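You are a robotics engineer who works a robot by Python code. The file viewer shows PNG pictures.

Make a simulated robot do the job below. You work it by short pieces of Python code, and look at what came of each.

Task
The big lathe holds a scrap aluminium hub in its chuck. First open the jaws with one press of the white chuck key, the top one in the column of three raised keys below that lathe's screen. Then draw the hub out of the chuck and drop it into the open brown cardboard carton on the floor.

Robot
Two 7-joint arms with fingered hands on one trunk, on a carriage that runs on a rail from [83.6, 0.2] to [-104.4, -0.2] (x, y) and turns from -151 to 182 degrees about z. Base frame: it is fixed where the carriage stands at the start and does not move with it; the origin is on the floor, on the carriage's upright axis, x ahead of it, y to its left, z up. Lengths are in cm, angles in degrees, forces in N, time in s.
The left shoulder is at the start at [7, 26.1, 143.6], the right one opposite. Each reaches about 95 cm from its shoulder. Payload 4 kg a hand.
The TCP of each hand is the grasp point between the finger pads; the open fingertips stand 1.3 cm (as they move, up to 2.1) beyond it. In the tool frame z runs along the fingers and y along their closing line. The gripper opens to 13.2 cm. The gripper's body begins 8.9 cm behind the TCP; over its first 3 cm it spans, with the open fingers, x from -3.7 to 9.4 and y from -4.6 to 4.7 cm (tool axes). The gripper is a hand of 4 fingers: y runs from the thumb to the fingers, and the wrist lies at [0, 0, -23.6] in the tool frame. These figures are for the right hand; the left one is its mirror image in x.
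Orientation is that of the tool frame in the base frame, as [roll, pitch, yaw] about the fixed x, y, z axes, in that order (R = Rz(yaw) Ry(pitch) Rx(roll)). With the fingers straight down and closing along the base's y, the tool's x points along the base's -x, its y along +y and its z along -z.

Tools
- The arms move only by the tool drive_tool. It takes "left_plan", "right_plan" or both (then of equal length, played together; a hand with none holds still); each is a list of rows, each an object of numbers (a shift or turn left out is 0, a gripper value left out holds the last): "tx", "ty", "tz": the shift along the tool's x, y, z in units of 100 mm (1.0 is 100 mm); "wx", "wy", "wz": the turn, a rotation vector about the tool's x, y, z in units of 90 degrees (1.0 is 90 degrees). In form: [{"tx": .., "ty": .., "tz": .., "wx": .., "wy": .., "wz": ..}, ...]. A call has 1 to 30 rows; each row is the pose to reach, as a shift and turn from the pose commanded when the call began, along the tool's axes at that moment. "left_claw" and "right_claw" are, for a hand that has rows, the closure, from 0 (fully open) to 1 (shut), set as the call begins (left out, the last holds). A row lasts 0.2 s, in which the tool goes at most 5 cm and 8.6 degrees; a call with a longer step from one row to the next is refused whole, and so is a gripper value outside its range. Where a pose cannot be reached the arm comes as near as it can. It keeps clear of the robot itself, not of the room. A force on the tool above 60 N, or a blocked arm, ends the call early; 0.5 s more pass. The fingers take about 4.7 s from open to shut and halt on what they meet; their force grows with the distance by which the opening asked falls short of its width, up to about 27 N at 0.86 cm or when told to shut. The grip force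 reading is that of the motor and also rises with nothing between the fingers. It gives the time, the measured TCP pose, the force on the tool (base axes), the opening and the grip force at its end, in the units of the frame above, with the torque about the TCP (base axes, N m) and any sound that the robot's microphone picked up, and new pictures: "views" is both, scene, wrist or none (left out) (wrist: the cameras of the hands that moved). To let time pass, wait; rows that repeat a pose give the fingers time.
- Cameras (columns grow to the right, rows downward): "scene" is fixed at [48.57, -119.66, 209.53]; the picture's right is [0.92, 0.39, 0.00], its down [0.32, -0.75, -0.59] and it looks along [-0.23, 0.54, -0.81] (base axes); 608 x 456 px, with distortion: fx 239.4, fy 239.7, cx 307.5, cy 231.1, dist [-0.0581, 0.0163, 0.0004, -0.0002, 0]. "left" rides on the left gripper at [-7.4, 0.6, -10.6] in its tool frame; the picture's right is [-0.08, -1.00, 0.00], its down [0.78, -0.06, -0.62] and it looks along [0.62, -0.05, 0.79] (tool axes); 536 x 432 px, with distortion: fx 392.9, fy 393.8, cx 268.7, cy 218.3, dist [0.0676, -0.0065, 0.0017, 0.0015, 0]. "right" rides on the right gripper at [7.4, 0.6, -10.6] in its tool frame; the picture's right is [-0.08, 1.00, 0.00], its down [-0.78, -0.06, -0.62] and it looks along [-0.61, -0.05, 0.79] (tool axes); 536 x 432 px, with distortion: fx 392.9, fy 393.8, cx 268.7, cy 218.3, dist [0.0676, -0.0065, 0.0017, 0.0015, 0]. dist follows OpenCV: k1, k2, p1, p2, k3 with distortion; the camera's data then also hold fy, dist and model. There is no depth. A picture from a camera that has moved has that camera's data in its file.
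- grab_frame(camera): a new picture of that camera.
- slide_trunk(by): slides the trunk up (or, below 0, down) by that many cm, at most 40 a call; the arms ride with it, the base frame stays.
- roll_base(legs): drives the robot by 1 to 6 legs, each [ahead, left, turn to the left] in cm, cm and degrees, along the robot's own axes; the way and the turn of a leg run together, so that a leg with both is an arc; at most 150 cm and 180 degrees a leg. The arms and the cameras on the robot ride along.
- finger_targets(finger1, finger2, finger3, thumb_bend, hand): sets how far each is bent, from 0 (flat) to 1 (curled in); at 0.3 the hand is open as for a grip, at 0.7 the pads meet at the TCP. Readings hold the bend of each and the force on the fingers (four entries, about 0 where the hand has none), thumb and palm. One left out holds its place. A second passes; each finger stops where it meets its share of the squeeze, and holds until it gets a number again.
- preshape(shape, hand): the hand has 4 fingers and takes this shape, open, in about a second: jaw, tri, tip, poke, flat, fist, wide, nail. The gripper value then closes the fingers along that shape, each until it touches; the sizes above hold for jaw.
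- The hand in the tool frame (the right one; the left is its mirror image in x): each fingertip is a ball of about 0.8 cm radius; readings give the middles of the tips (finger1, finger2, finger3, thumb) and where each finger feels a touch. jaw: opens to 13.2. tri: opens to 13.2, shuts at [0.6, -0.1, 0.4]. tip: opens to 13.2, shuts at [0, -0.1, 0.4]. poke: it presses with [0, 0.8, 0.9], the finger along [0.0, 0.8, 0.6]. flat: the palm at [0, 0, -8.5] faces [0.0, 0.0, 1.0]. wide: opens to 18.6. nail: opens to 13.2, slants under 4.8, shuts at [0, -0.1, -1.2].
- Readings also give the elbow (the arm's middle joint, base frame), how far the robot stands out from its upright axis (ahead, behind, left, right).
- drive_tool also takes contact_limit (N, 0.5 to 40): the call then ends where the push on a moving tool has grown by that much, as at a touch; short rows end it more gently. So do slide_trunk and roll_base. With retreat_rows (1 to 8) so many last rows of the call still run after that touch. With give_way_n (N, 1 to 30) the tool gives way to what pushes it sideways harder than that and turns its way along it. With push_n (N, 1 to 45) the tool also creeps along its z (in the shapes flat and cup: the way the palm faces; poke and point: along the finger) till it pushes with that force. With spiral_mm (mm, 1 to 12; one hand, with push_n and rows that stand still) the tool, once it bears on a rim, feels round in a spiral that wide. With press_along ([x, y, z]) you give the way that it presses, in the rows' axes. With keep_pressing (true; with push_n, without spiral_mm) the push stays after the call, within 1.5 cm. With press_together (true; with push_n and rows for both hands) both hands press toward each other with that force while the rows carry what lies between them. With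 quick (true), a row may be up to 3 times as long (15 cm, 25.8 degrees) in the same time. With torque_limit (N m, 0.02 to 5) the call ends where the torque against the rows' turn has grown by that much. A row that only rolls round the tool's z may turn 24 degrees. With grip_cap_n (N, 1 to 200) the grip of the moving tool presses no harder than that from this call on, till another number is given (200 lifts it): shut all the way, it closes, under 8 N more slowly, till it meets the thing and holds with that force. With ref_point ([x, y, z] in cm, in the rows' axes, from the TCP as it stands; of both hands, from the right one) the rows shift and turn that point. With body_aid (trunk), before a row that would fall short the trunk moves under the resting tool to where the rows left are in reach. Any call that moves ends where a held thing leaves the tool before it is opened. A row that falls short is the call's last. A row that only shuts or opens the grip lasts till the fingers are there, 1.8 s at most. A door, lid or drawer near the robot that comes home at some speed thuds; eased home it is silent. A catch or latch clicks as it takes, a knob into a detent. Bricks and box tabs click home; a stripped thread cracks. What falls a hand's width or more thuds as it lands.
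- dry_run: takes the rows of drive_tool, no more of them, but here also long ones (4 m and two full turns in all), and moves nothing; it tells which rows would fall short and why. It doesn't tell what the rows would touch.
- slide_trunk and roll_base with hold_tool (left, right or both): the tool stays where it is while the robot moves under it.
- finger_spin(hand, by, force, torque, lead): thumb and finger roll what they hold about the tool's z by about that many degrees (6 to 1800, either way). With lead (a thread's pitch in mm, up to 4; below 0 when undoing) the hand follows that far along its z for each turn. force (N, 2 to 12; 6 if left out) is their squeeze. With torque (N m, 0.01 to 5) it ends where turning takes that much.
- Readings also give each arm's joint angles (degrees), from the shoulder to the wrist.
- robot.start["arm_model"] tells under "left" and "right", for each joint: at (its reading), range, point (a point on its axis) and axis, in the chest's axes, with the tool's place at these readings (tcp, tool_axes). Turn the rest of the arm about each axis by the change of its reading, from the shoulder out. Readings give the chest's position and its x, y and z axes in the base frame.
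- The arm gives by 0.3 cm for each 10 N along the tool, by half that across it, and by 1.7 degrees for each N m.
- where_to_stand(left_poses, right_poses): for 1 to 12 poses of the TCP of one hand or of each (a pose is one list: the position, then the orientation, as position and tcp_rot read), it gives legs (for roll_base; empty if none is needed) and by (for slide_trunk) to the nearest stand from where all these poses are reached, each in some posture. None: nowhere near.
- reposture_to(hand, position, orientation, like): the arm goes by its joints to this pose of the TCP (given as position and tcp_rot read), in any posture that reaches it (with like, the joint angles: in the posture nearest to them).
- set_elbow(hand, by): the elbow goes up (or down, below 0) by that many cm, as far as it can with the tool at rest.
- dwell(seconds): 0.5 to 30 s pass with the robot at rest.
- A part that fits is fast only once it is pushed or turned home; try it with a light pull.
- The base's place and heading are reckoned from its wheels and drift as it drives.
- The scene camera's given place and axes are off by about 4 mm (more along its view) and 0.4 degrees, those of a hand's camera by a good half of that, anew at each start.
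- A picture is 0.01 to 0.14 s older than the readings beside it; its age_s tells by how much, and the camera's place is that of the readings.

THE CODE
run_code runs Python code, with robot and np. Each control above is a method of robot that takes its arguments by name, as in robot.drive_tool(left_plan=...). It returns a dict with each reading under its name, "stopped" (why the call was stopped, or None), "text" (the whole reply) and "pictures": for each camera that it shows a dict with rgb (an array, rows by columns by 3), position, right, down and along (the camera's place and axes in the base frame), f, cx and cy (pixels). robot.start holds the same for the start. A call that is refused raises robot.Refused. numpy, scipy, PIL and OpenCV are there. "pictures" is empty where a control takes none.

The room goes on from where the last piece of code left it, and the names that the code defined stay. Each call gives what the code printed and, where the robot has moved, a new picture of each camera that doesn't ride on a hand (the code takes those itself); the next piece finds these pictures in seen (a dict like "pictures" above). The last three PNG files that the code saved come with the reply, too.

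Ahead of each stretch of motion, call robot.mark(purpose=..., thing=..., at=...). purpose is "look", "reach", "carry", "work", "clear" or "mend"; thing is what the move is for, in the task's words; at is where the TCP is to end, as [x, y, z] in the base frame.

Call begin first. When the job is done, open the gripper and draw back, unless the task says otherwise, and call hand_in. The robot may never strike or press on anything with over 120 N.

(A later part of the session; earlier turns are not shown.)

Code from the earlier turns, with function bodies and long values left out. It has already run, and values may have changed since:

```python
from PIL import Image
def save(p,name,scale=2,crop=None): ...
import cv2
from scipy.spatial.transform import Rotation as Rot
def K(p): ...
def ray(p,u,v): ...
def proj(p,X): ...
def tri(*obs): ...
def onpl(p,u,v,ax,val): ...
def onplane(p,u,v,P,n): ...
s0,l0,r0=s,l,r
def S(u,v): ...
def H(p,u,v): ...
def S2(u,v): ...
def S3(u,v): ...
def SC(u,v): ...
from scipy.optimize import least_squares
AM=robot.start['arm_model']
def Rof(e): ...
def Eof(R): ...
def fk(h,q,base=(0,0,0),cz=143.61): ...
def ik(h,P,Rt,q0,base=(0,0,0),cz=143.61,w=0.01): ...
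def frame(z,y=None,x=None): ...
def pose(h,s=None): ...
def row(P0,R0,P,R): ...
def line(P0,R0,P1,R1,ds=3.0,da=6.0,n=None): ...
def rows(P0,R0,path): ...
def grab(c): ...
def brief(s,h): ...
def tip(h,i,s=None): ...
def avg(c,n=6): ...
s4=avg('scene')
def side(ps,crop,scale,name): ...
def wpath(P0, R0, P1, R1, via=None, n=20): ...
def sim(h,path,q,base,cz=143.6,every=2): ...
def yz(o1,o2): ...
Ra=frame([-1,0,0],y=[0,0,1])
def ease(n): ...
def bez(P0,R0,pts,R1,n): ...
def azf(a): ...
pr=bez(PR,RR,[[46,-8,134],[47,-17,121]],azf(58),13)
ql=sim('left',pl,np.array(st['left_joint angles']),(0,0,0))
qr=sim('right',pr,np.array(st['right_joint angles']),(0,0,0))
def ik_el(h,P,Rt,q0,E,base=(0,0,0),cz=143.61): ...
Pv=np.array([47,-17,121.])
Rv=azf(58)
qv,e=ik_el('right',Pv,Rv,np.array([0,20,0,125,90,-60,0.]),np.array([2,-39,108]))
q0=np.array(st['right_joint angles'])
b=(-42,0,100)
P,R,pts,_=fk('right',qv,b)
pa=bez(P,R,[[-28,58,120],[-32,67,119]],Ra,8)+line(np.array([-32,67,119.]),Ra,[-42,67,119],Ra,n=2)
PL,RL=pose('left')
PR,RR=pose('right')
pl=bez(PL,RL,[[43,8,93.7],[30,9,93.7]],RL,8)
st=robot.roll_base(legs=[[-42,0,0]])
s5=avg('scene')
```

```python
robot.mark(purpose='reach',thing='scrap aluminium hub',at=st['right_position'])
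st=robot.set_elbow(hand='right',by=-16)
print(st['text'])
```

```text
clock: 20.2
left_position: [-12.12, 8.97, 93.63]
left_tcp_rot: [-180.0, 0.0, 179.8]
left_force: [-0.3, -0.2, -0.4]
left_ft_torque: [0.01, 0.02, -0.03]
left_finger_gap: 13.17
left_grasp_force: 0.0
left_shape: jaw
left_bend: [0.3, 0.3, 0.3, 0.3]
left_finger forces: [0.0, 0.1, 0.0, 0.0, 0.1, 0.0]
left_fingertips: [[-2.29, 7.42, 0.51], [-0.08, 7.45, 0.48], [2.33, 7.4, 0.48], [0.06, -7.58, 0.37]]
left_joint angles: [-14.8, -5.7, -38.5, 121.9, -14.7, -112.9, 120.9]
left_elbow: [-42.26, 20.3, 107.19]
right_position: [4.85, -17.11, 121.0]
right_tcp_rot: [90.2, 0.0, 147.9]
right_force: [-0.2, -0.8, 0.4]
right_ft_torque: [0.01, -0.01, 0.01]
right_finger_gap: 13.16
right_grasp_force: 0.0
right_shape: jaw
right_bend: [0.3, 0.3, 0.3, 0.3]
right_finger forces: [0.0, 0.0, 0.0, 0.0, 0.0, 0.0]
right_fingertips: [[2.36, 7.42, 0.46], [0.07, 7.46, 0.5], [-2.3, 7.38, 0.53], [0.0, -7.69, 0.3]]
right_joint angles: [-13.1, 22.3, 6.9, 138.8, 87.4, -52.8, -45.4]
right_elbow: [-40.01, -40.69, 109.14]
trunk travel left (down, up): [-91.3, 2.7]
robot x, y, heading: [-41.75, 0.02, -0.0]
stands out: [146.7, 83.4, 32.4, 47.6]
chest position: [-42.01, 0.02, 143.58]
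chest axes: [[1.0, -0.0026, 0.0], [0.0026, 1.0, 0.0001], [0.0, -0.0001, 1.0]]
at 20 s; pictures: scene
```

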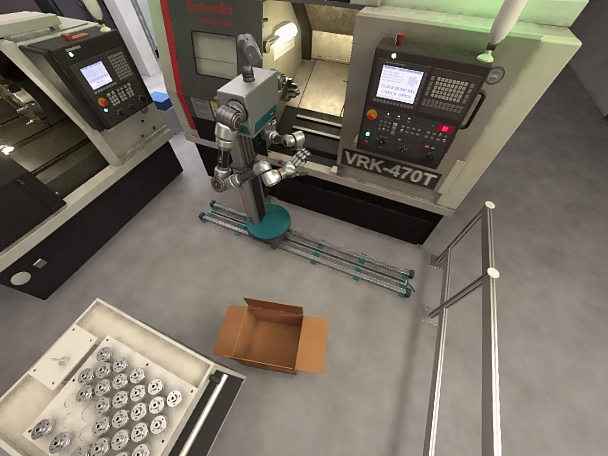

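```python
robot.mark(purpose='reach',thing='scrap aluminium hub',at=[-33.4,49.2,121])
st=robot.roll_base(legs=[[0,0,100]])
print(st['text'])
r6=avg('right',3);save(r6,'r.png');s6=avg('scene');save(s6,'s.png',5,(200,0,420,220))
```

```text
clock: 24.7
left_position: [-56.64, 27.67, 93.65]
left_tcp_rot: [180.0, 0.0, -79.3]
left_force: [0.0, -0.1, -1.1]
left_ft_torque: [0.01, 0.01, 0.01]
left_finger_gap: 13.17
left_grasp_force: 0.1
left_shape: jaw
left_bend: [0.3, 0.3, 0.3, 0.3]
left_finger forces: [0.0, 0.0, 0.0, 0.1, 0.1, 0.0]
left_fingertips: [[-2.29, 7.42, 0.51], [-0.08, 7.45, 0.48], [2.33, 7.4, 0.48], [0.06, -7.58, 0.37]]
left_joint angles: [-14.8, -5.7, -38.4, 121.9, -14.7, -112.9, 120.9]
left_elbow: [-62.47, -4.11, 106.99]
right_position: [-34.2, 49.29, 121.07]
right_tcp_rot: [90.1, 0.1, -111.3]
right_force: [-0.9, -0.1, 1.3]
right_ft_torque: [0.04, 0.03, 0.01]
right_finger_gap: 13.16
right_grasp_force: 0.1
right_shape: jaw
right_bend: [0.3, 0.3, 0.3, 0.3]
right_finger forces: [0.0, 0.0, 0.1, 0.1, 0.0, 0.0]
right_fingertips: [[2.36, 7.42, 0.46], [0.07, 7.46, 0.5], [-2.3, 7.38, 0.53], [0.0, -7.69, 0.3]]
right_joint angles: [-13.1, 22.4, 6.8, 138.8, 87.5, -52.7, -45.4]
right_elbow: [-2.72, 9.94, 109.19]
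trunk travel left (down, up): [-91.3, 2.7]
robot x, y, heading: [-41.95, -0.07, 100.6]
stands out: [50.4, 39.0, 84.2, 146.4]
chest position: [-42.04, 0.05, 143.58]
chest axes: [[-0.1859, 0.9826, -0.0001], [-0.9826, -0.1859, -0.0002], [-0.0002, 0.0, 1.0]]
at 25 s; pictures: scene, r.png, s.png
```

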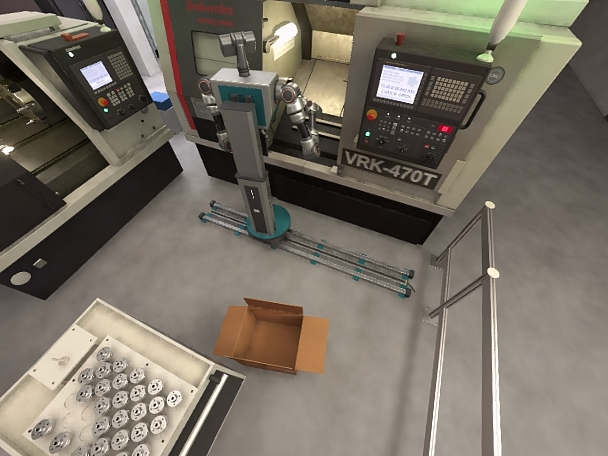

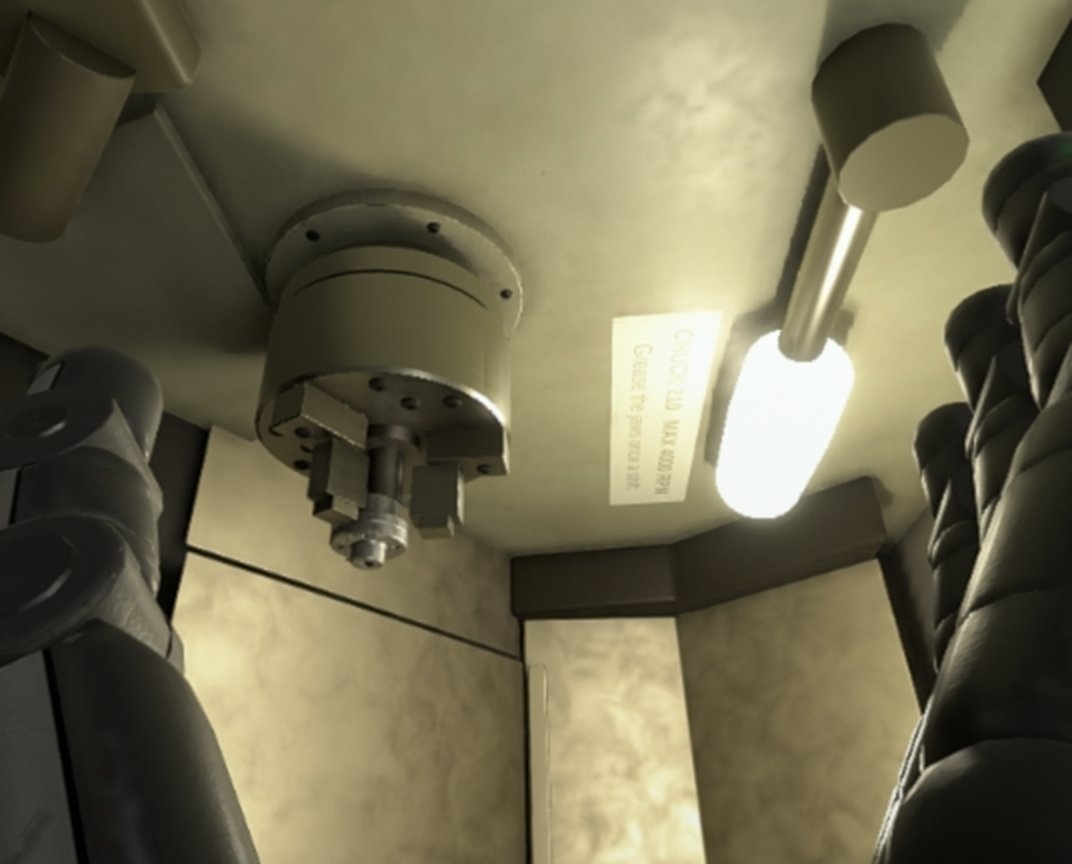

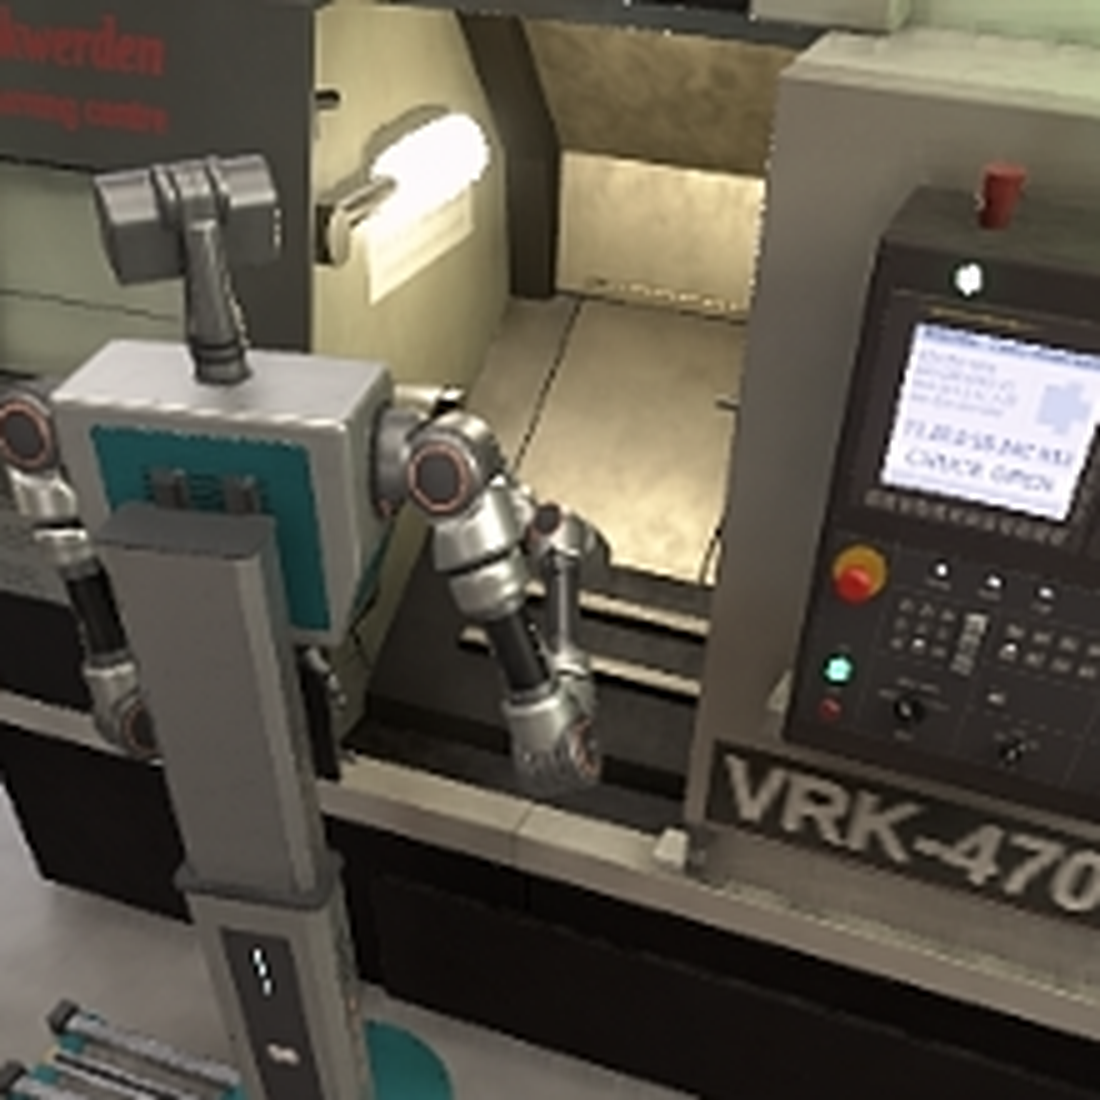

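```python
print('hub tip',tri((s4,262+(1140-630)/14-.5,70+310/14-.5),H(r6,366,562)))
print('label',tri(S(178,245),H(r6,612,318)))
print('collar',tri((s0,273.6,87.9),H(r6,393,290)))
save(r6,'r.png',9,(120,170,270,300))
save(s6,'s.png',8,(70,340,200,456))
print({k:v for k,v in r6.items() if k!='rgb'})
```

```text
hub tip (array([-54.07, 100.52, 103.57]), [1.44, 1.44])
label (array([-80.87, 104.63, 126.15]), [0.36, 0.36])
collar (array([-81.3 ,  98.8 , 103.93]), [0.11, 0.11])
{'position': array([-27.08,  38.55, 121.62]), 'right': array([0.03, 0.07, 1.  ]), 'down': array([ 0.86,  0.51, -0.06]), 'along': array([-0.51,  0.86, -0.05]), 'f': 392.9, 'cx': 268.7, 'cy': 218.3, 'fy': 393.8, 'dist': array([ 0.07, -0.01,  0.  ,  0.  ,  0.  ]), 'model': 'radial', 'age_s': 0.116}
at 25 s; pictures: r.png, s.png
```

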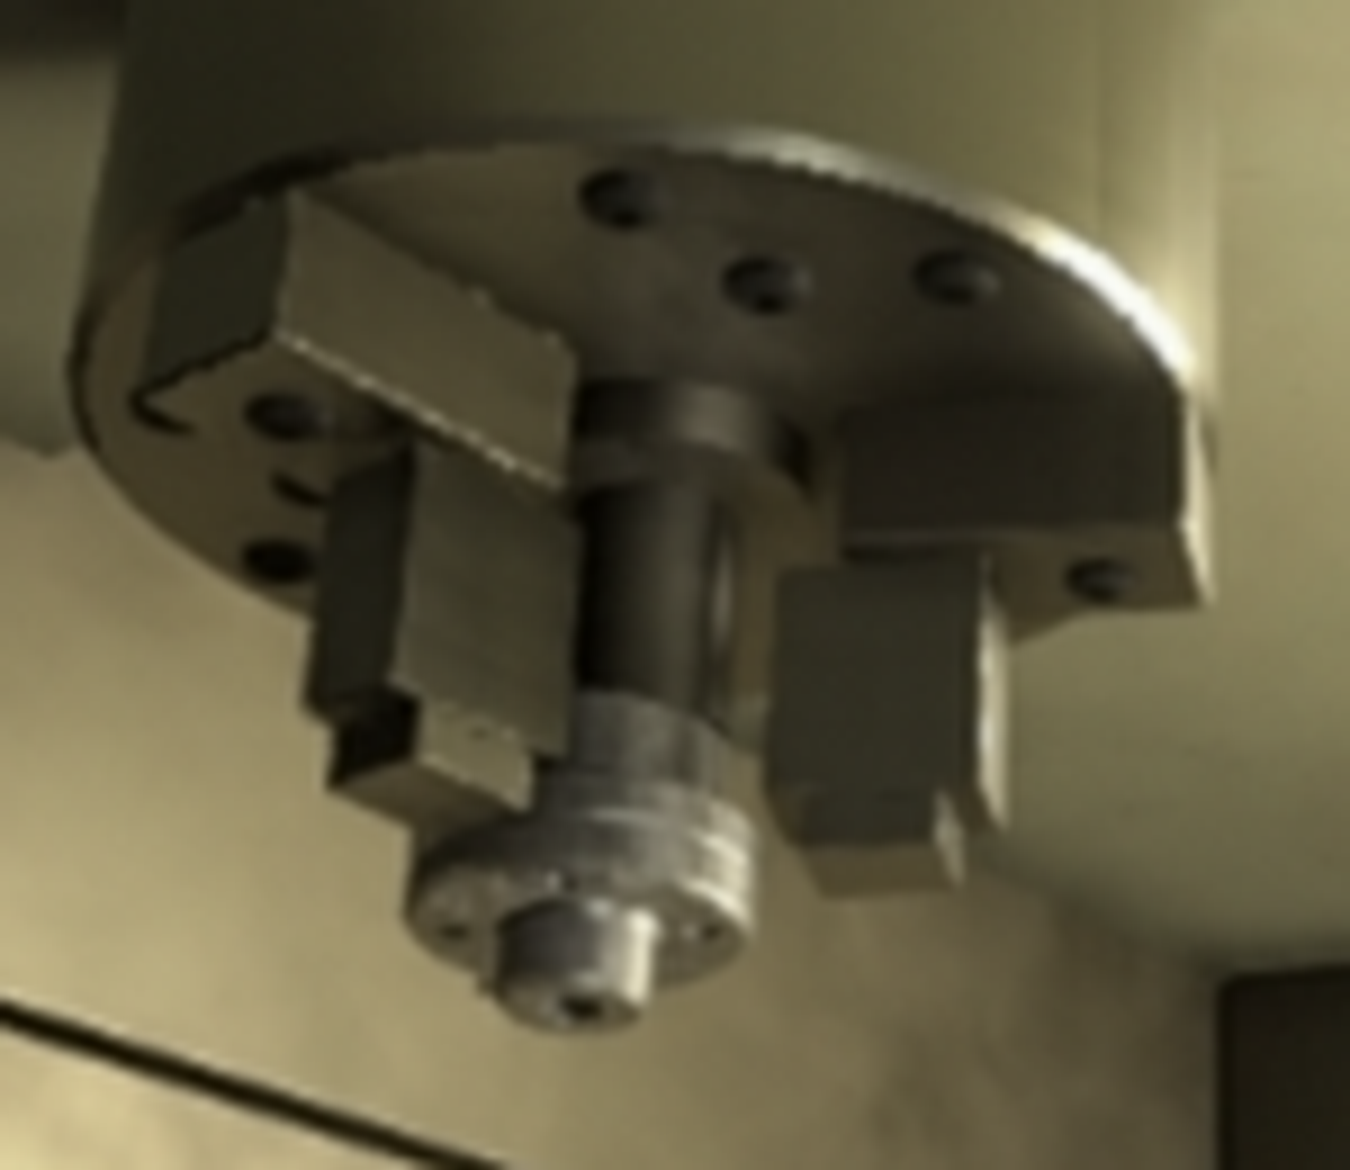

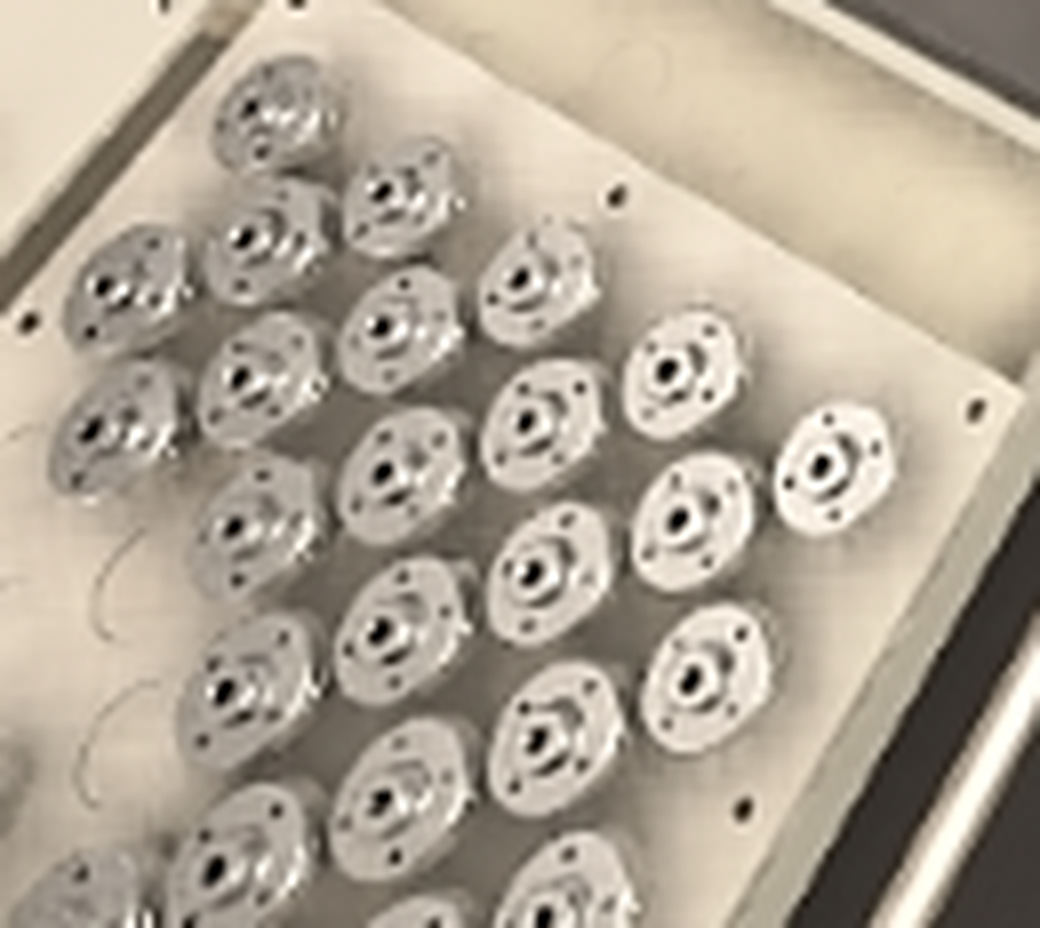

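```python
def Z6(u,v): return (r6,120+(u+.5)/9-.5,170+(v+.5)/9-.5)
rim=[(70,370),(110,275),(230,195),(400,138),(600,120),(800,137),(1000,200),(1130,275),(1205,380),(1218,450),(130,492),(230,572),(1060,622)]
def fitc(obs,r,c0):
    def f(c): return [np.linalg.norm(onpl(*o,0,c[0])-c)-r for o in obs]
    so=least_squares(f,c0);return so.x,np.abs(so.fun).max()
C,e=fitc([Z6(*p) for p in rim],10.5,[-68,98,104]);print('chuck face',C,e)
for nm,uv in dict(boss=(578,1005),flange=(580,922)).items(): print(nm,onpl(*Z6(*uv),1,C[1]))
xf=onpl(*Z6(580,922),1,C[1])[0]
print('flange edges',onpl(*Z6(406,905),0,xf),onpl(*Z6(754,930),0,xf))
print('near edge front/back',[onpl(*Z6(*uv),1,C[1]-3.15) for uv in ((590,858),(596,812),(600,775))], 'shank back',onpl(*Z6(610,690),1,C[1]-2.3))
for x in (-56,-57,-58):
    print(x,'top jaw',[(onpl(*Z6(*uv),0,x)-C)[1:] for uv in ((800,846),(825,896),(930,840),(963,886))],'front jaw',[(onpl(*Z6(*uv),0,x)-C)[1:] for uv in ((415,755),(330,785),(528,808))])
for uv in ((286,106),(274.4,140),(268,151),(302,60)): print('bed',onpl(s6,*uv,0,-81))
print('tool',[onpl(s6,344,80.6,1,y) for y in (90,100,110,120)])
print('reach',[(a,round(np.linalg.norm(np.diff(fk('right',[0,0,0,a,0,0,0])[2][[1,5]],axis=0)),1)) for a in (2,10,20,30,40,50,60,70)])
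```

```text
chuck face [-61.75  95.6  105.57] 0.16314999217749815
boss [-50.48  95.6  104.88]
flange [-52.02  95.6  104.78]
flange edges [-52.02  94.45 102.04] [-52.02  96.39 107.7 ]
near edge front/back [array([-51.79,  92.45, 105.78]), array([-52.63,  92.45, 105.81]), array([-53.32,  92.45, 105.82])] shank back [-55.37  93.3  105.61]
-56 top jaw [array([6.03, 1.67]), array([8.49, 1.68]), array([6.09, 4.23]), array([8.38, 4.51])] front jaw [array([ 1.06, -4.48]), array([ 2.1, -6.4]), array([ 3.6 , -3.07])]
-57 top jaw [array([8.21, 1.17]), array([10.76,  1.18]), array([8.27, 3.82]), array([10.64,  4.11])] front jaw [array([ 3.07, -5.19]), array([ 4.15, -7.17]), array([ 5.69, -3.73])]
-58 top jaw [array([10.39,  0.67]), array([13.03,  0.68]), array([10.46,  3.41]), array([12.91,  3.71])] front jaw [array([ 5.08, -5.9 ]), array([ 6.19, -7.95]), array([ 7.79, -4.39])]
bed [-81.   121.39  75.33]
bed [-81.    87.91  51.55]
bed [-81.    71.8   47.43]
bed [-81.   167.73 107.87]
tool [array([ -7.99,  90.  , 125.16]), array([-10.69, 100.  , 121.13]), array([-13.39, 110.  , 117.11]), array([-16.08, 120.  , 113.09])]
reach [(2, np.float64(70.7)), (10, np.float64(70.9)), (20, np.float64(70.6)), (30, np.float64(69.8)), (40, np.float64(68.5)), (50, np.float64(66.7)), (60, np.float64(64.4)), (70, np.float64(61.6))]
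at 25 s; pictures: none, as the robot has not moved
```

```python
PR,RR=pose('right')
Pm=np.array([-38,74,113.]);Rm=azf(166)
pr=bez(PR,RR,[Pm],Rm,10)
print(robot.dry_run(right_plan=rows(PR,RR,pr))['text'])
q=sim('right',pr,np.array(st['right_joint angles']),(-42,0,100.7),every=5)
for th in np.linspace(105,150,10):
    q,e=ik('right',Pm,Rm,q,(-42,0,th))
print(q,fk('right',q,(-42,0,150))[2][[1,3,5]])
for cz in np.linspace(140,112,8): q,e=ik('right',Pm,Rm,q,(-42,0,150),cz)
print(q,fk('right',q,(-42,0,150),112)[2][[1,3,5]])
sim('right',bez(Pm,Rm,[[-38,96,105],[-52,96,105]],azf(172),10),q,(-42,0,150),112)
robot.mark(purpose='reach',thing='scrap aluminium hub',at=Pm.tolist())
st=robot.drive_tool(right_plan=rows(PR,RR,pr))
brief(st,'right')
r7=avg('right',3);save(r7,'r.png')
```

```text
every row is in reach
right fingertips at the last pose, as now bent (base frame): [[-39.0, 71.9, 120.3], [-38.4, 74.1, 120.3], [-37.8, 76.4, 120.3], [-38.2, 74.1, 105.3]]
4 q [  8.  21.   0. 112.  94. -58. -57.] e0.00 el [ -6.  22. 110.] wr [-14.  54. 117.] tcp [-36.  62. 117.]
9 q [ 30.  16.  -3.  73. 100. -68. -75.] e0.00 el [-11.  34. 114.] wr [-15.  68. 113.] tcp [-38.  74. 113.]
[-26.73  22.75  67.4   97.56 119.54 -71.71 -74.54] [[-35.01  26.11 143.61]
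 [-14.45  33.97 113.38]
 [-15.07  68.29 113.  ]]
[-39.11  42.59  91.72 118.44 121.94 -62.36 -32.14] [[-35.01  26.11 112.  ]
 [ -7.35  41.93  92.43]
 [-15.07  68.29 113.  ]]
1 q [-37.  47.  87. 109. 123. -64. -38.] e0.00 el [-8. 44. 93.] wr [-15.  73. 112.] tcp [-38.  78. 112.]
3 q [-31.  54.  79.  93. 125. -67. -49.] e0.01 el [-11.  49.  95.] wr [-16.  80. 109.] tcp [-39.  85. 109.]
5 q [-22.  64.  66.  75. 128. -68. -60.] e0.01 el [-14.  54.  99.] wr [-19.  87. 107.] tcp [-42.  91. 107.]
7 q [ -3.  71.  41.  60. 134. -67. -68.] e0.02 el [-19.  58. 102.] wr [-24.  92. 105.] tcp [-48.  95. 105.]
9 q [ 11.  71.  27.  58. 133. -65. -69.] e0.01 el [-21.  59. 102.] wr [-29.  93. 105.] tcp [-52.  96. 105.]
stopped: None t 27.3
  position [-37.84, 73.98, 112.87]
  tcp_rot [90.0, 0.0, -104.0]
  force [0.5, -0.6, -1.6]
  ft_torque [0.0, 0.0, -0.02]
  finger_gap 13.16
  grasp_force 0.1
  finger forces [0.0, 0.0, 0.0, 0.0, 0.1, 0.1]
  joint angles [30.6, 16.7, -3.2, 73.0, 101.1, -67.9, -75.6]
  elbow [-11.01, 34.11, 114.42]
 base [-41.95, -0.07, 100.6] chest [-42.12, -0.09, 143.52]
{"right joints allow a turn about the tool's z of": [270.0, -90.0]}
at 27 s; pictures: scene, r.png
```

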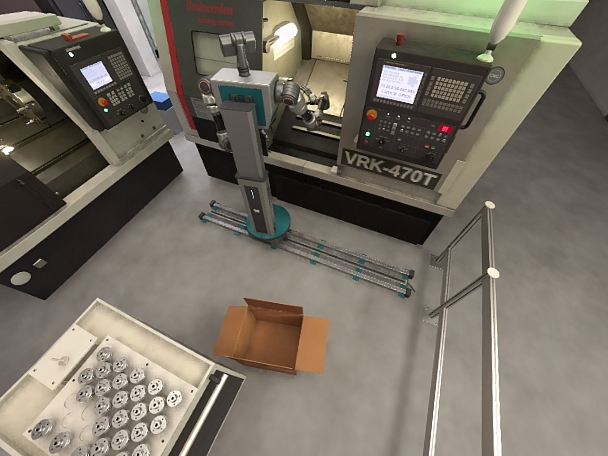

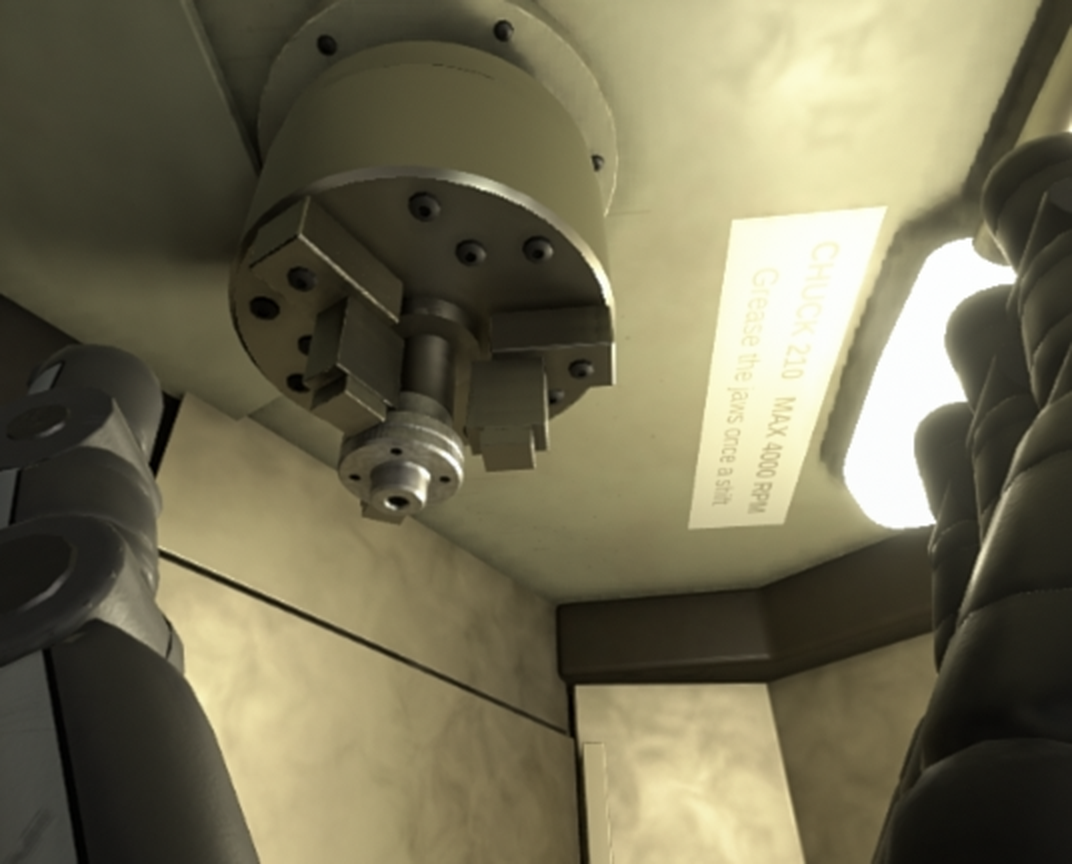

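```python
save(r7,'r.png',10,(145,165,285,275))
print('boss',tri(Z6(578,1005),H(r7,398,501)))
print('holes',tri(Z6(453,932),H(r7,356,477)),tri(Z6(710,932),H(r7,445,479)),tri(Z6(570,882),H(r7,396,451)))
print('bolts',tri(Z6(625,205),H(r7,424,210)),tri(Z6(768,290),H(r7,471,255)),tri(Z6(958,283),H(r7,538,252)))
print('top jaw',tri(Z6(825,896),H(r7,486,471)),tri(Z6(963,886),H(r7,535,468)),tri(Z6(930,840),H(r7,529,442)))
print('front jaw',tri(Z6(415,755),H(r7,346,390)),tri(Z6(330,785),H(r7,311,410)),tri(Z6(528,808),H(r7,385,420)))
rim7=[(229,290),(262,215),(330,176),(410,166),(500,184),(570,232),(612,310),(560,412),(250,358),(300,405)]
print(fitc([H(r7,*p) for p in rim7],10.5,[-62,96,105]))
```

```text
boss (array([-50.21,  94.94, 105.02]), [0.05, 0.05])
holes (array([-51.54,  94.6 , 102.87]), [0.01, 0.01]) (array([-51.58,  95.31, 107.14]), [0.05, 0.05]) (array([-51.54,  92.79, 105.3 ]), [0.07, 0.07])
bolts (array([-60.85,  86.43, 107.13]), [0.02, 0.02]) (array([-60.84,  89.23, 108.95]), [0.01, 0.01]) (array([-60.76,  89.27, 112.28]), [0.01, 0.01])
top jaw (array([-52.44,  96.02, 109.01]), [0.01, 0.01]) (array([-52.53,  96.13, 111.46]), [0.0, 0.0]) (array([-52.31,  93.68, 111.33]), [0.03, 0.03])
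front jaw (array([-52.27,  89.18, 103.74]), [0.01, 0.01]) (array([-52.57,  90.69, 101.77]), [0.06, 0.06]) (array([-52.25,  91.33, 104.98]), [0.01, 0.01])
(array([-61.57,  94.99, 105.54]), np.float64(0.0983023065258255))
at 27 s; pictures: r.png
```

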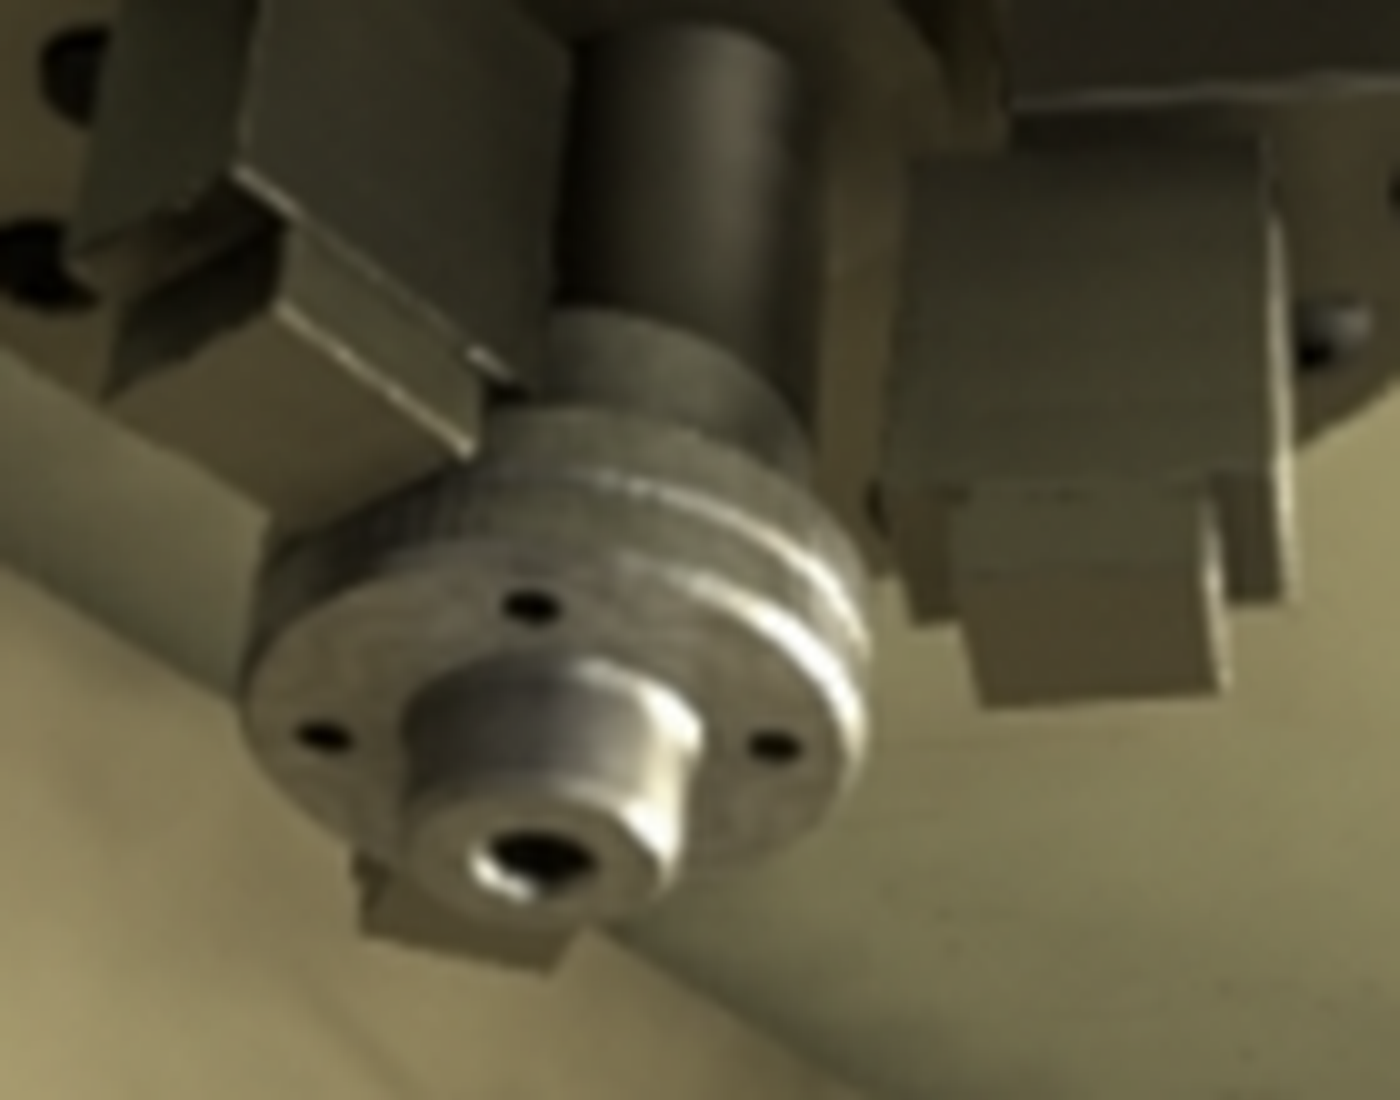

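```python
robot.mark(purpose='reach',thing='scrap aluminium hub',at=st['right_position'])
st=robot.roll_base(legs=[[0,0,53]],hold_tool='right')
brief(st,'right')
assert st['stopped'] is None and st['right_elbow'][0]<-5
st=robot.slide_trunk(by=-36,hold_tool='right')
brief(st,'right');print(st['left_position'])
r8=avg('right',3);save(r8,'r.png')
```

```text
stopped: None t 35.1
  position [-37.89, 74.0, 112.85]
  tcp_rot [90.2, 0.0, -103.7]
  force [-0.1, 0.0, 0.0]
  ft_torque [0.0, -0.03, -0.03]
  finger_gap 13.16
  grasp_force 0.1
  finger forces [0.0, 0.0, 0.0, 0.0, 0.0, 0.0]
  joint angles [-32.1, 22.3, 71.1, 95.7, 124.1, -71.5, -77.2]
  elbow [-14.25, 34.36, 114.49]
 base [-41.99, -0.46, 153.8] chest [-42.06, 0.01, 143.51]
{}
stopped: None t 40.9
  position [-37.75, 73.92, 112.88]
  tcp_rot [90.2, 0.0, -103.7]
  force [-0.7, 0.7, 0.3]
  ft_torque [0.02, 0.0, -0.01]
  finger_gap 13.16
  grasp_force 0.0
  finger forces [0.0, 0.0, 0.0, 0.0, 0.1, 0.0]
  joint angles [-51.6, 43.0, 104.1, 115.6, 129.0, -60.9, -31.9]
  elbow [-6.12, 42.26, 92.38]
 base [-41.99, -0.46, 153.8] chest [-42.12, -0.04, 107.49]
{}
[-72.95, 5.02, 57.68]
at 41 s; pictures: scene, r.png
```

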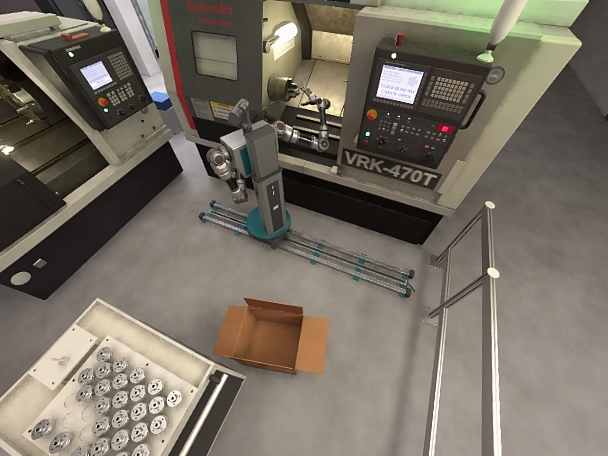

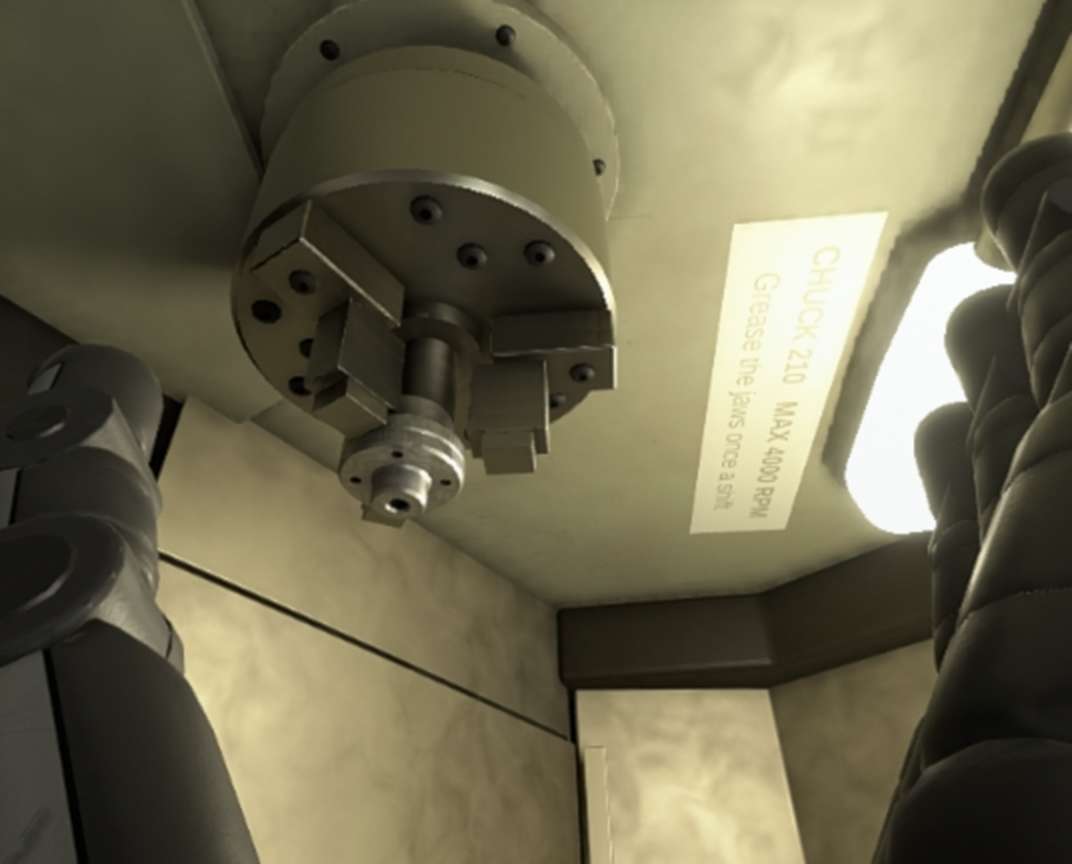

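```python
PR,RR=pose('right')
Pp=np.array([-46.3,94.9,105.0]);Rg=azf(177)
pr=bez(PR,RR,[[-41,91,106],Pp],Rg,11)
d=robot.dry_run(right_plan=rows(PR,RR,pr+line(Pp,Rg,[-51.2,95,105],Rg)));print(d['text'])
sim('right',pr,np.array(st['right_joint angles']),(-42.1,0,153.8),107.5)
assert d['text'].startswith('every')
robot.mark(purpose='reach',thing='scrap aluminium hub',at=Pp.tolist())
st=robot.drive_tool(right_plan=rows(PR,RR,pr),right_claw=0.42)
brief(st,'right');print(st['right_fingertips'],st['right_bend'])
r9=avg('right',3);save(r9,'r.png')
```

```text
every row is in reach
right fingertips at the last pose, as now bent (base frame): [[-51.9, 92.8, 112.4], [-51.8, 95.1, 112.4], [-51.7, 97.4, 112.4], [-51.6, 95.1, 97.4]]
1 q [-50.  46. 101. 110. 130. -63. -36.] e0.00 el [-7. 44. 93.] wr [-15.  72. 112.] tcp [-38.  77. 112.]
3 q [-47.  52.  95.  98. 131. -66. -44.] e0.00 el [-9. 48. 94.] wr [-16.  77. 110.] tcp [-39.  81. 110.]
5 q [-43.  59.  89.  85. 133. -69. -52.] e0.00 el [-12.  52.  95.] wr [-17.  83. 108.] tcp [-41.  86. 108.]
7 q [-38.  67.  81.  70. 136. -73. -61.] e0.01 el [-15.  55.  98.] wr [-19.  88. 106.] tcp [-43.  91. 106.]
9 q [-31.  77.  66.  52. 144. -77. -71.] e0.02 el [-19.  59. 102.] wr [-22.  93. 105.] tcp [-46.  94. 105.]
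10 q [-29.  80.  61.  47. 148. -78. -74.] e0.01 el [-20.  60. 104.] wr [-23.  94. 105.] tcp [-46.  95. 105.]
stopped: None t 43.6
  position [-46.36, 94.92, 104.86]
  tcp_rot [89.9, 0.1, -93.0]
  force [-0.3, -0.3, 0.6]
  ft_torque [0.0, 0.0, 0.0]
  finger_gap 7.66
  grasp_force 0.1
  finger forces [0.0, 0.0, 0.1, 0.0, 0.1, 0.1]
  joint angles [-22.7, 79.4, 57.1, 47.8, 145.1, -78.1, -72.6]
  elbow [-20.06, 59.63, 102.64]
 base [-41.99, -0.46, 153.8] chest [-42.11, -0.03, 107.44]
{"right joints allow a turn about the tool's z of": [250.0, -110.0]}
[[2.26, 4.64, 0.51], [0.0, 4.65, 0.45], [-2.35, 4.55, 0.58], [0.01, -4.85, 0.38]] [0.47, 0.47, 0.47, 0.47]
at 44 s; pictures: scene, r.png
```

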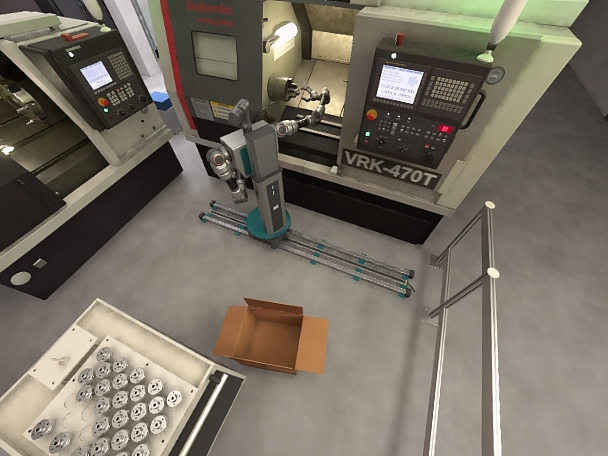

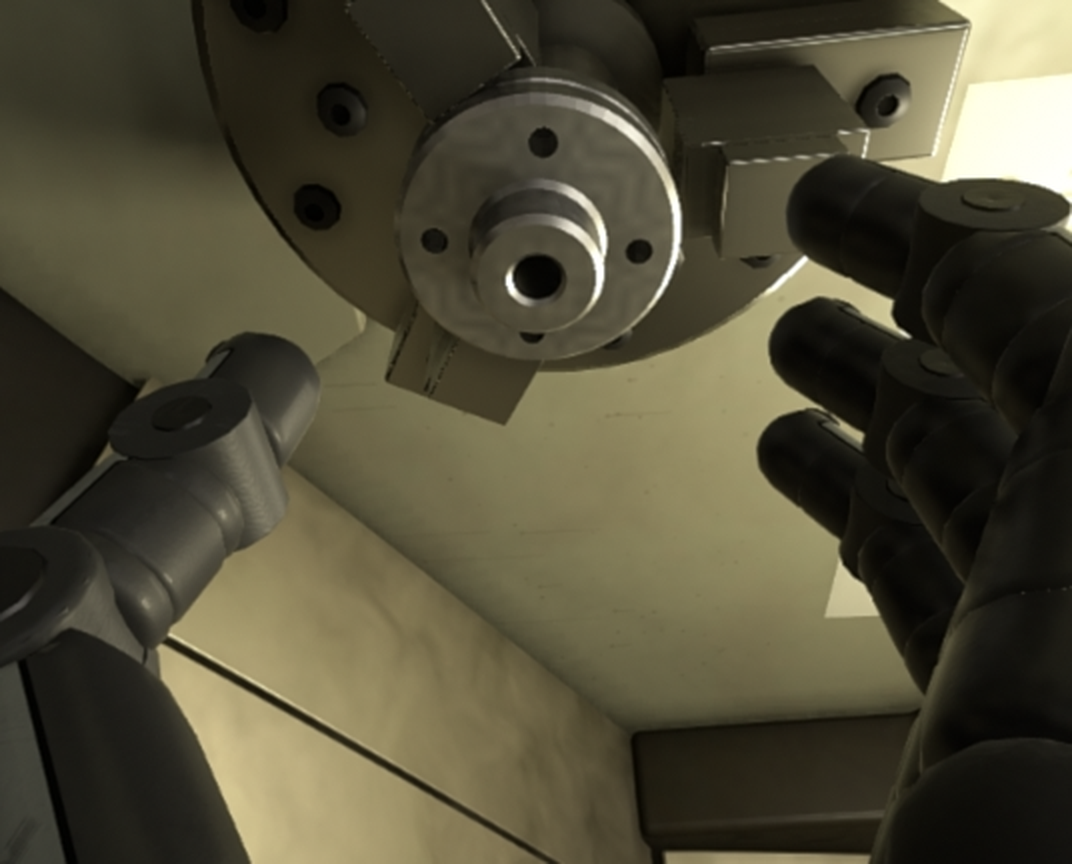

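```python
print('boss',tri(H(r8,399.5,505),H(r9,537,278)))
print('holes',tri(H(r8,357,481),H(r9,434,240)),tri(H(r8,446,483),H(r9,638,251)),tri(H(r8,397.5,454.5),H(r9,543,143)))
print('top jaw',tri(H(r8,487,474),H(r9,718,257)),tri(H(r8,530,446),H(r9,846,152)),tri(H(r8,483,447),H(r9,726,162)))
print('front jaw',tri(H(r8,386,424),H(r9,521,58)))
print('back jaw',tri(H(r8,363,520),H(r9,426,396)),tri(H(r8,402,527),H(r9,505,424)))
im=np.array(Image.fromarray(r9['rgb']).resize((1072,864),Image.LANCZOS))
im=(255*(im/255.)**0.6).astype(np.uint8).copy()
for i in range(4):
    T=tip('right',i);uv=proj(r9,T)[0]*2+.5;dd=(T-r9['position'])@r9['along']
    cv2.circle(im,tuple(int(round(v)) for v in uv),int(0.8*786/dd),(255,0,0),1);print(T,uv,dd)
Image.fromarray(im).save('r.png')
save(r9,'r2.png',5,(180,0,450,220))
```

```text
boss (array([-49.88,  94.72, 104.95]), [0.06, 0.06])
holes (array([-51.15,  94.39, 102.86]), [0.05, 0.05]) (array([-51.19,  95.01, 107.04]), [0.05, 0.05]) (array([-51.24,  92.64, 105.21]), [0.03, 0.03])
top jaw (array([-52.17,  95.83, 108.9 ]), [0.04, 0.04]) (array([-52.1 ,  93.68, 111.23]), [0.03, 0.03]) (array([-52.29,  93.76, 108.94]), [0.07, 0.07])
front jaw (array([-52.02,  91.35, 104.89]), [0.02, 0.02])
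back jaw (array([-51.93,  98.99, 101.86]), [0.09, 0.09]) (array([-52.17, 100.26, 103.69]), [0.05, 0.05])
[-46.98  92.68 109.5 ] [842.23 231.68] 11.621845778840752
[-46.8   94.94 109.51] [820.92 364.88] 12.959876701911298
[-46.81  97.29 109.42] [794.84 469.74] 14.50808412651711
[-46.75  94.94 100.01] [250.16 404.18] 13.345492258494266
at 44 s; pictures: r.png, r2.png
```

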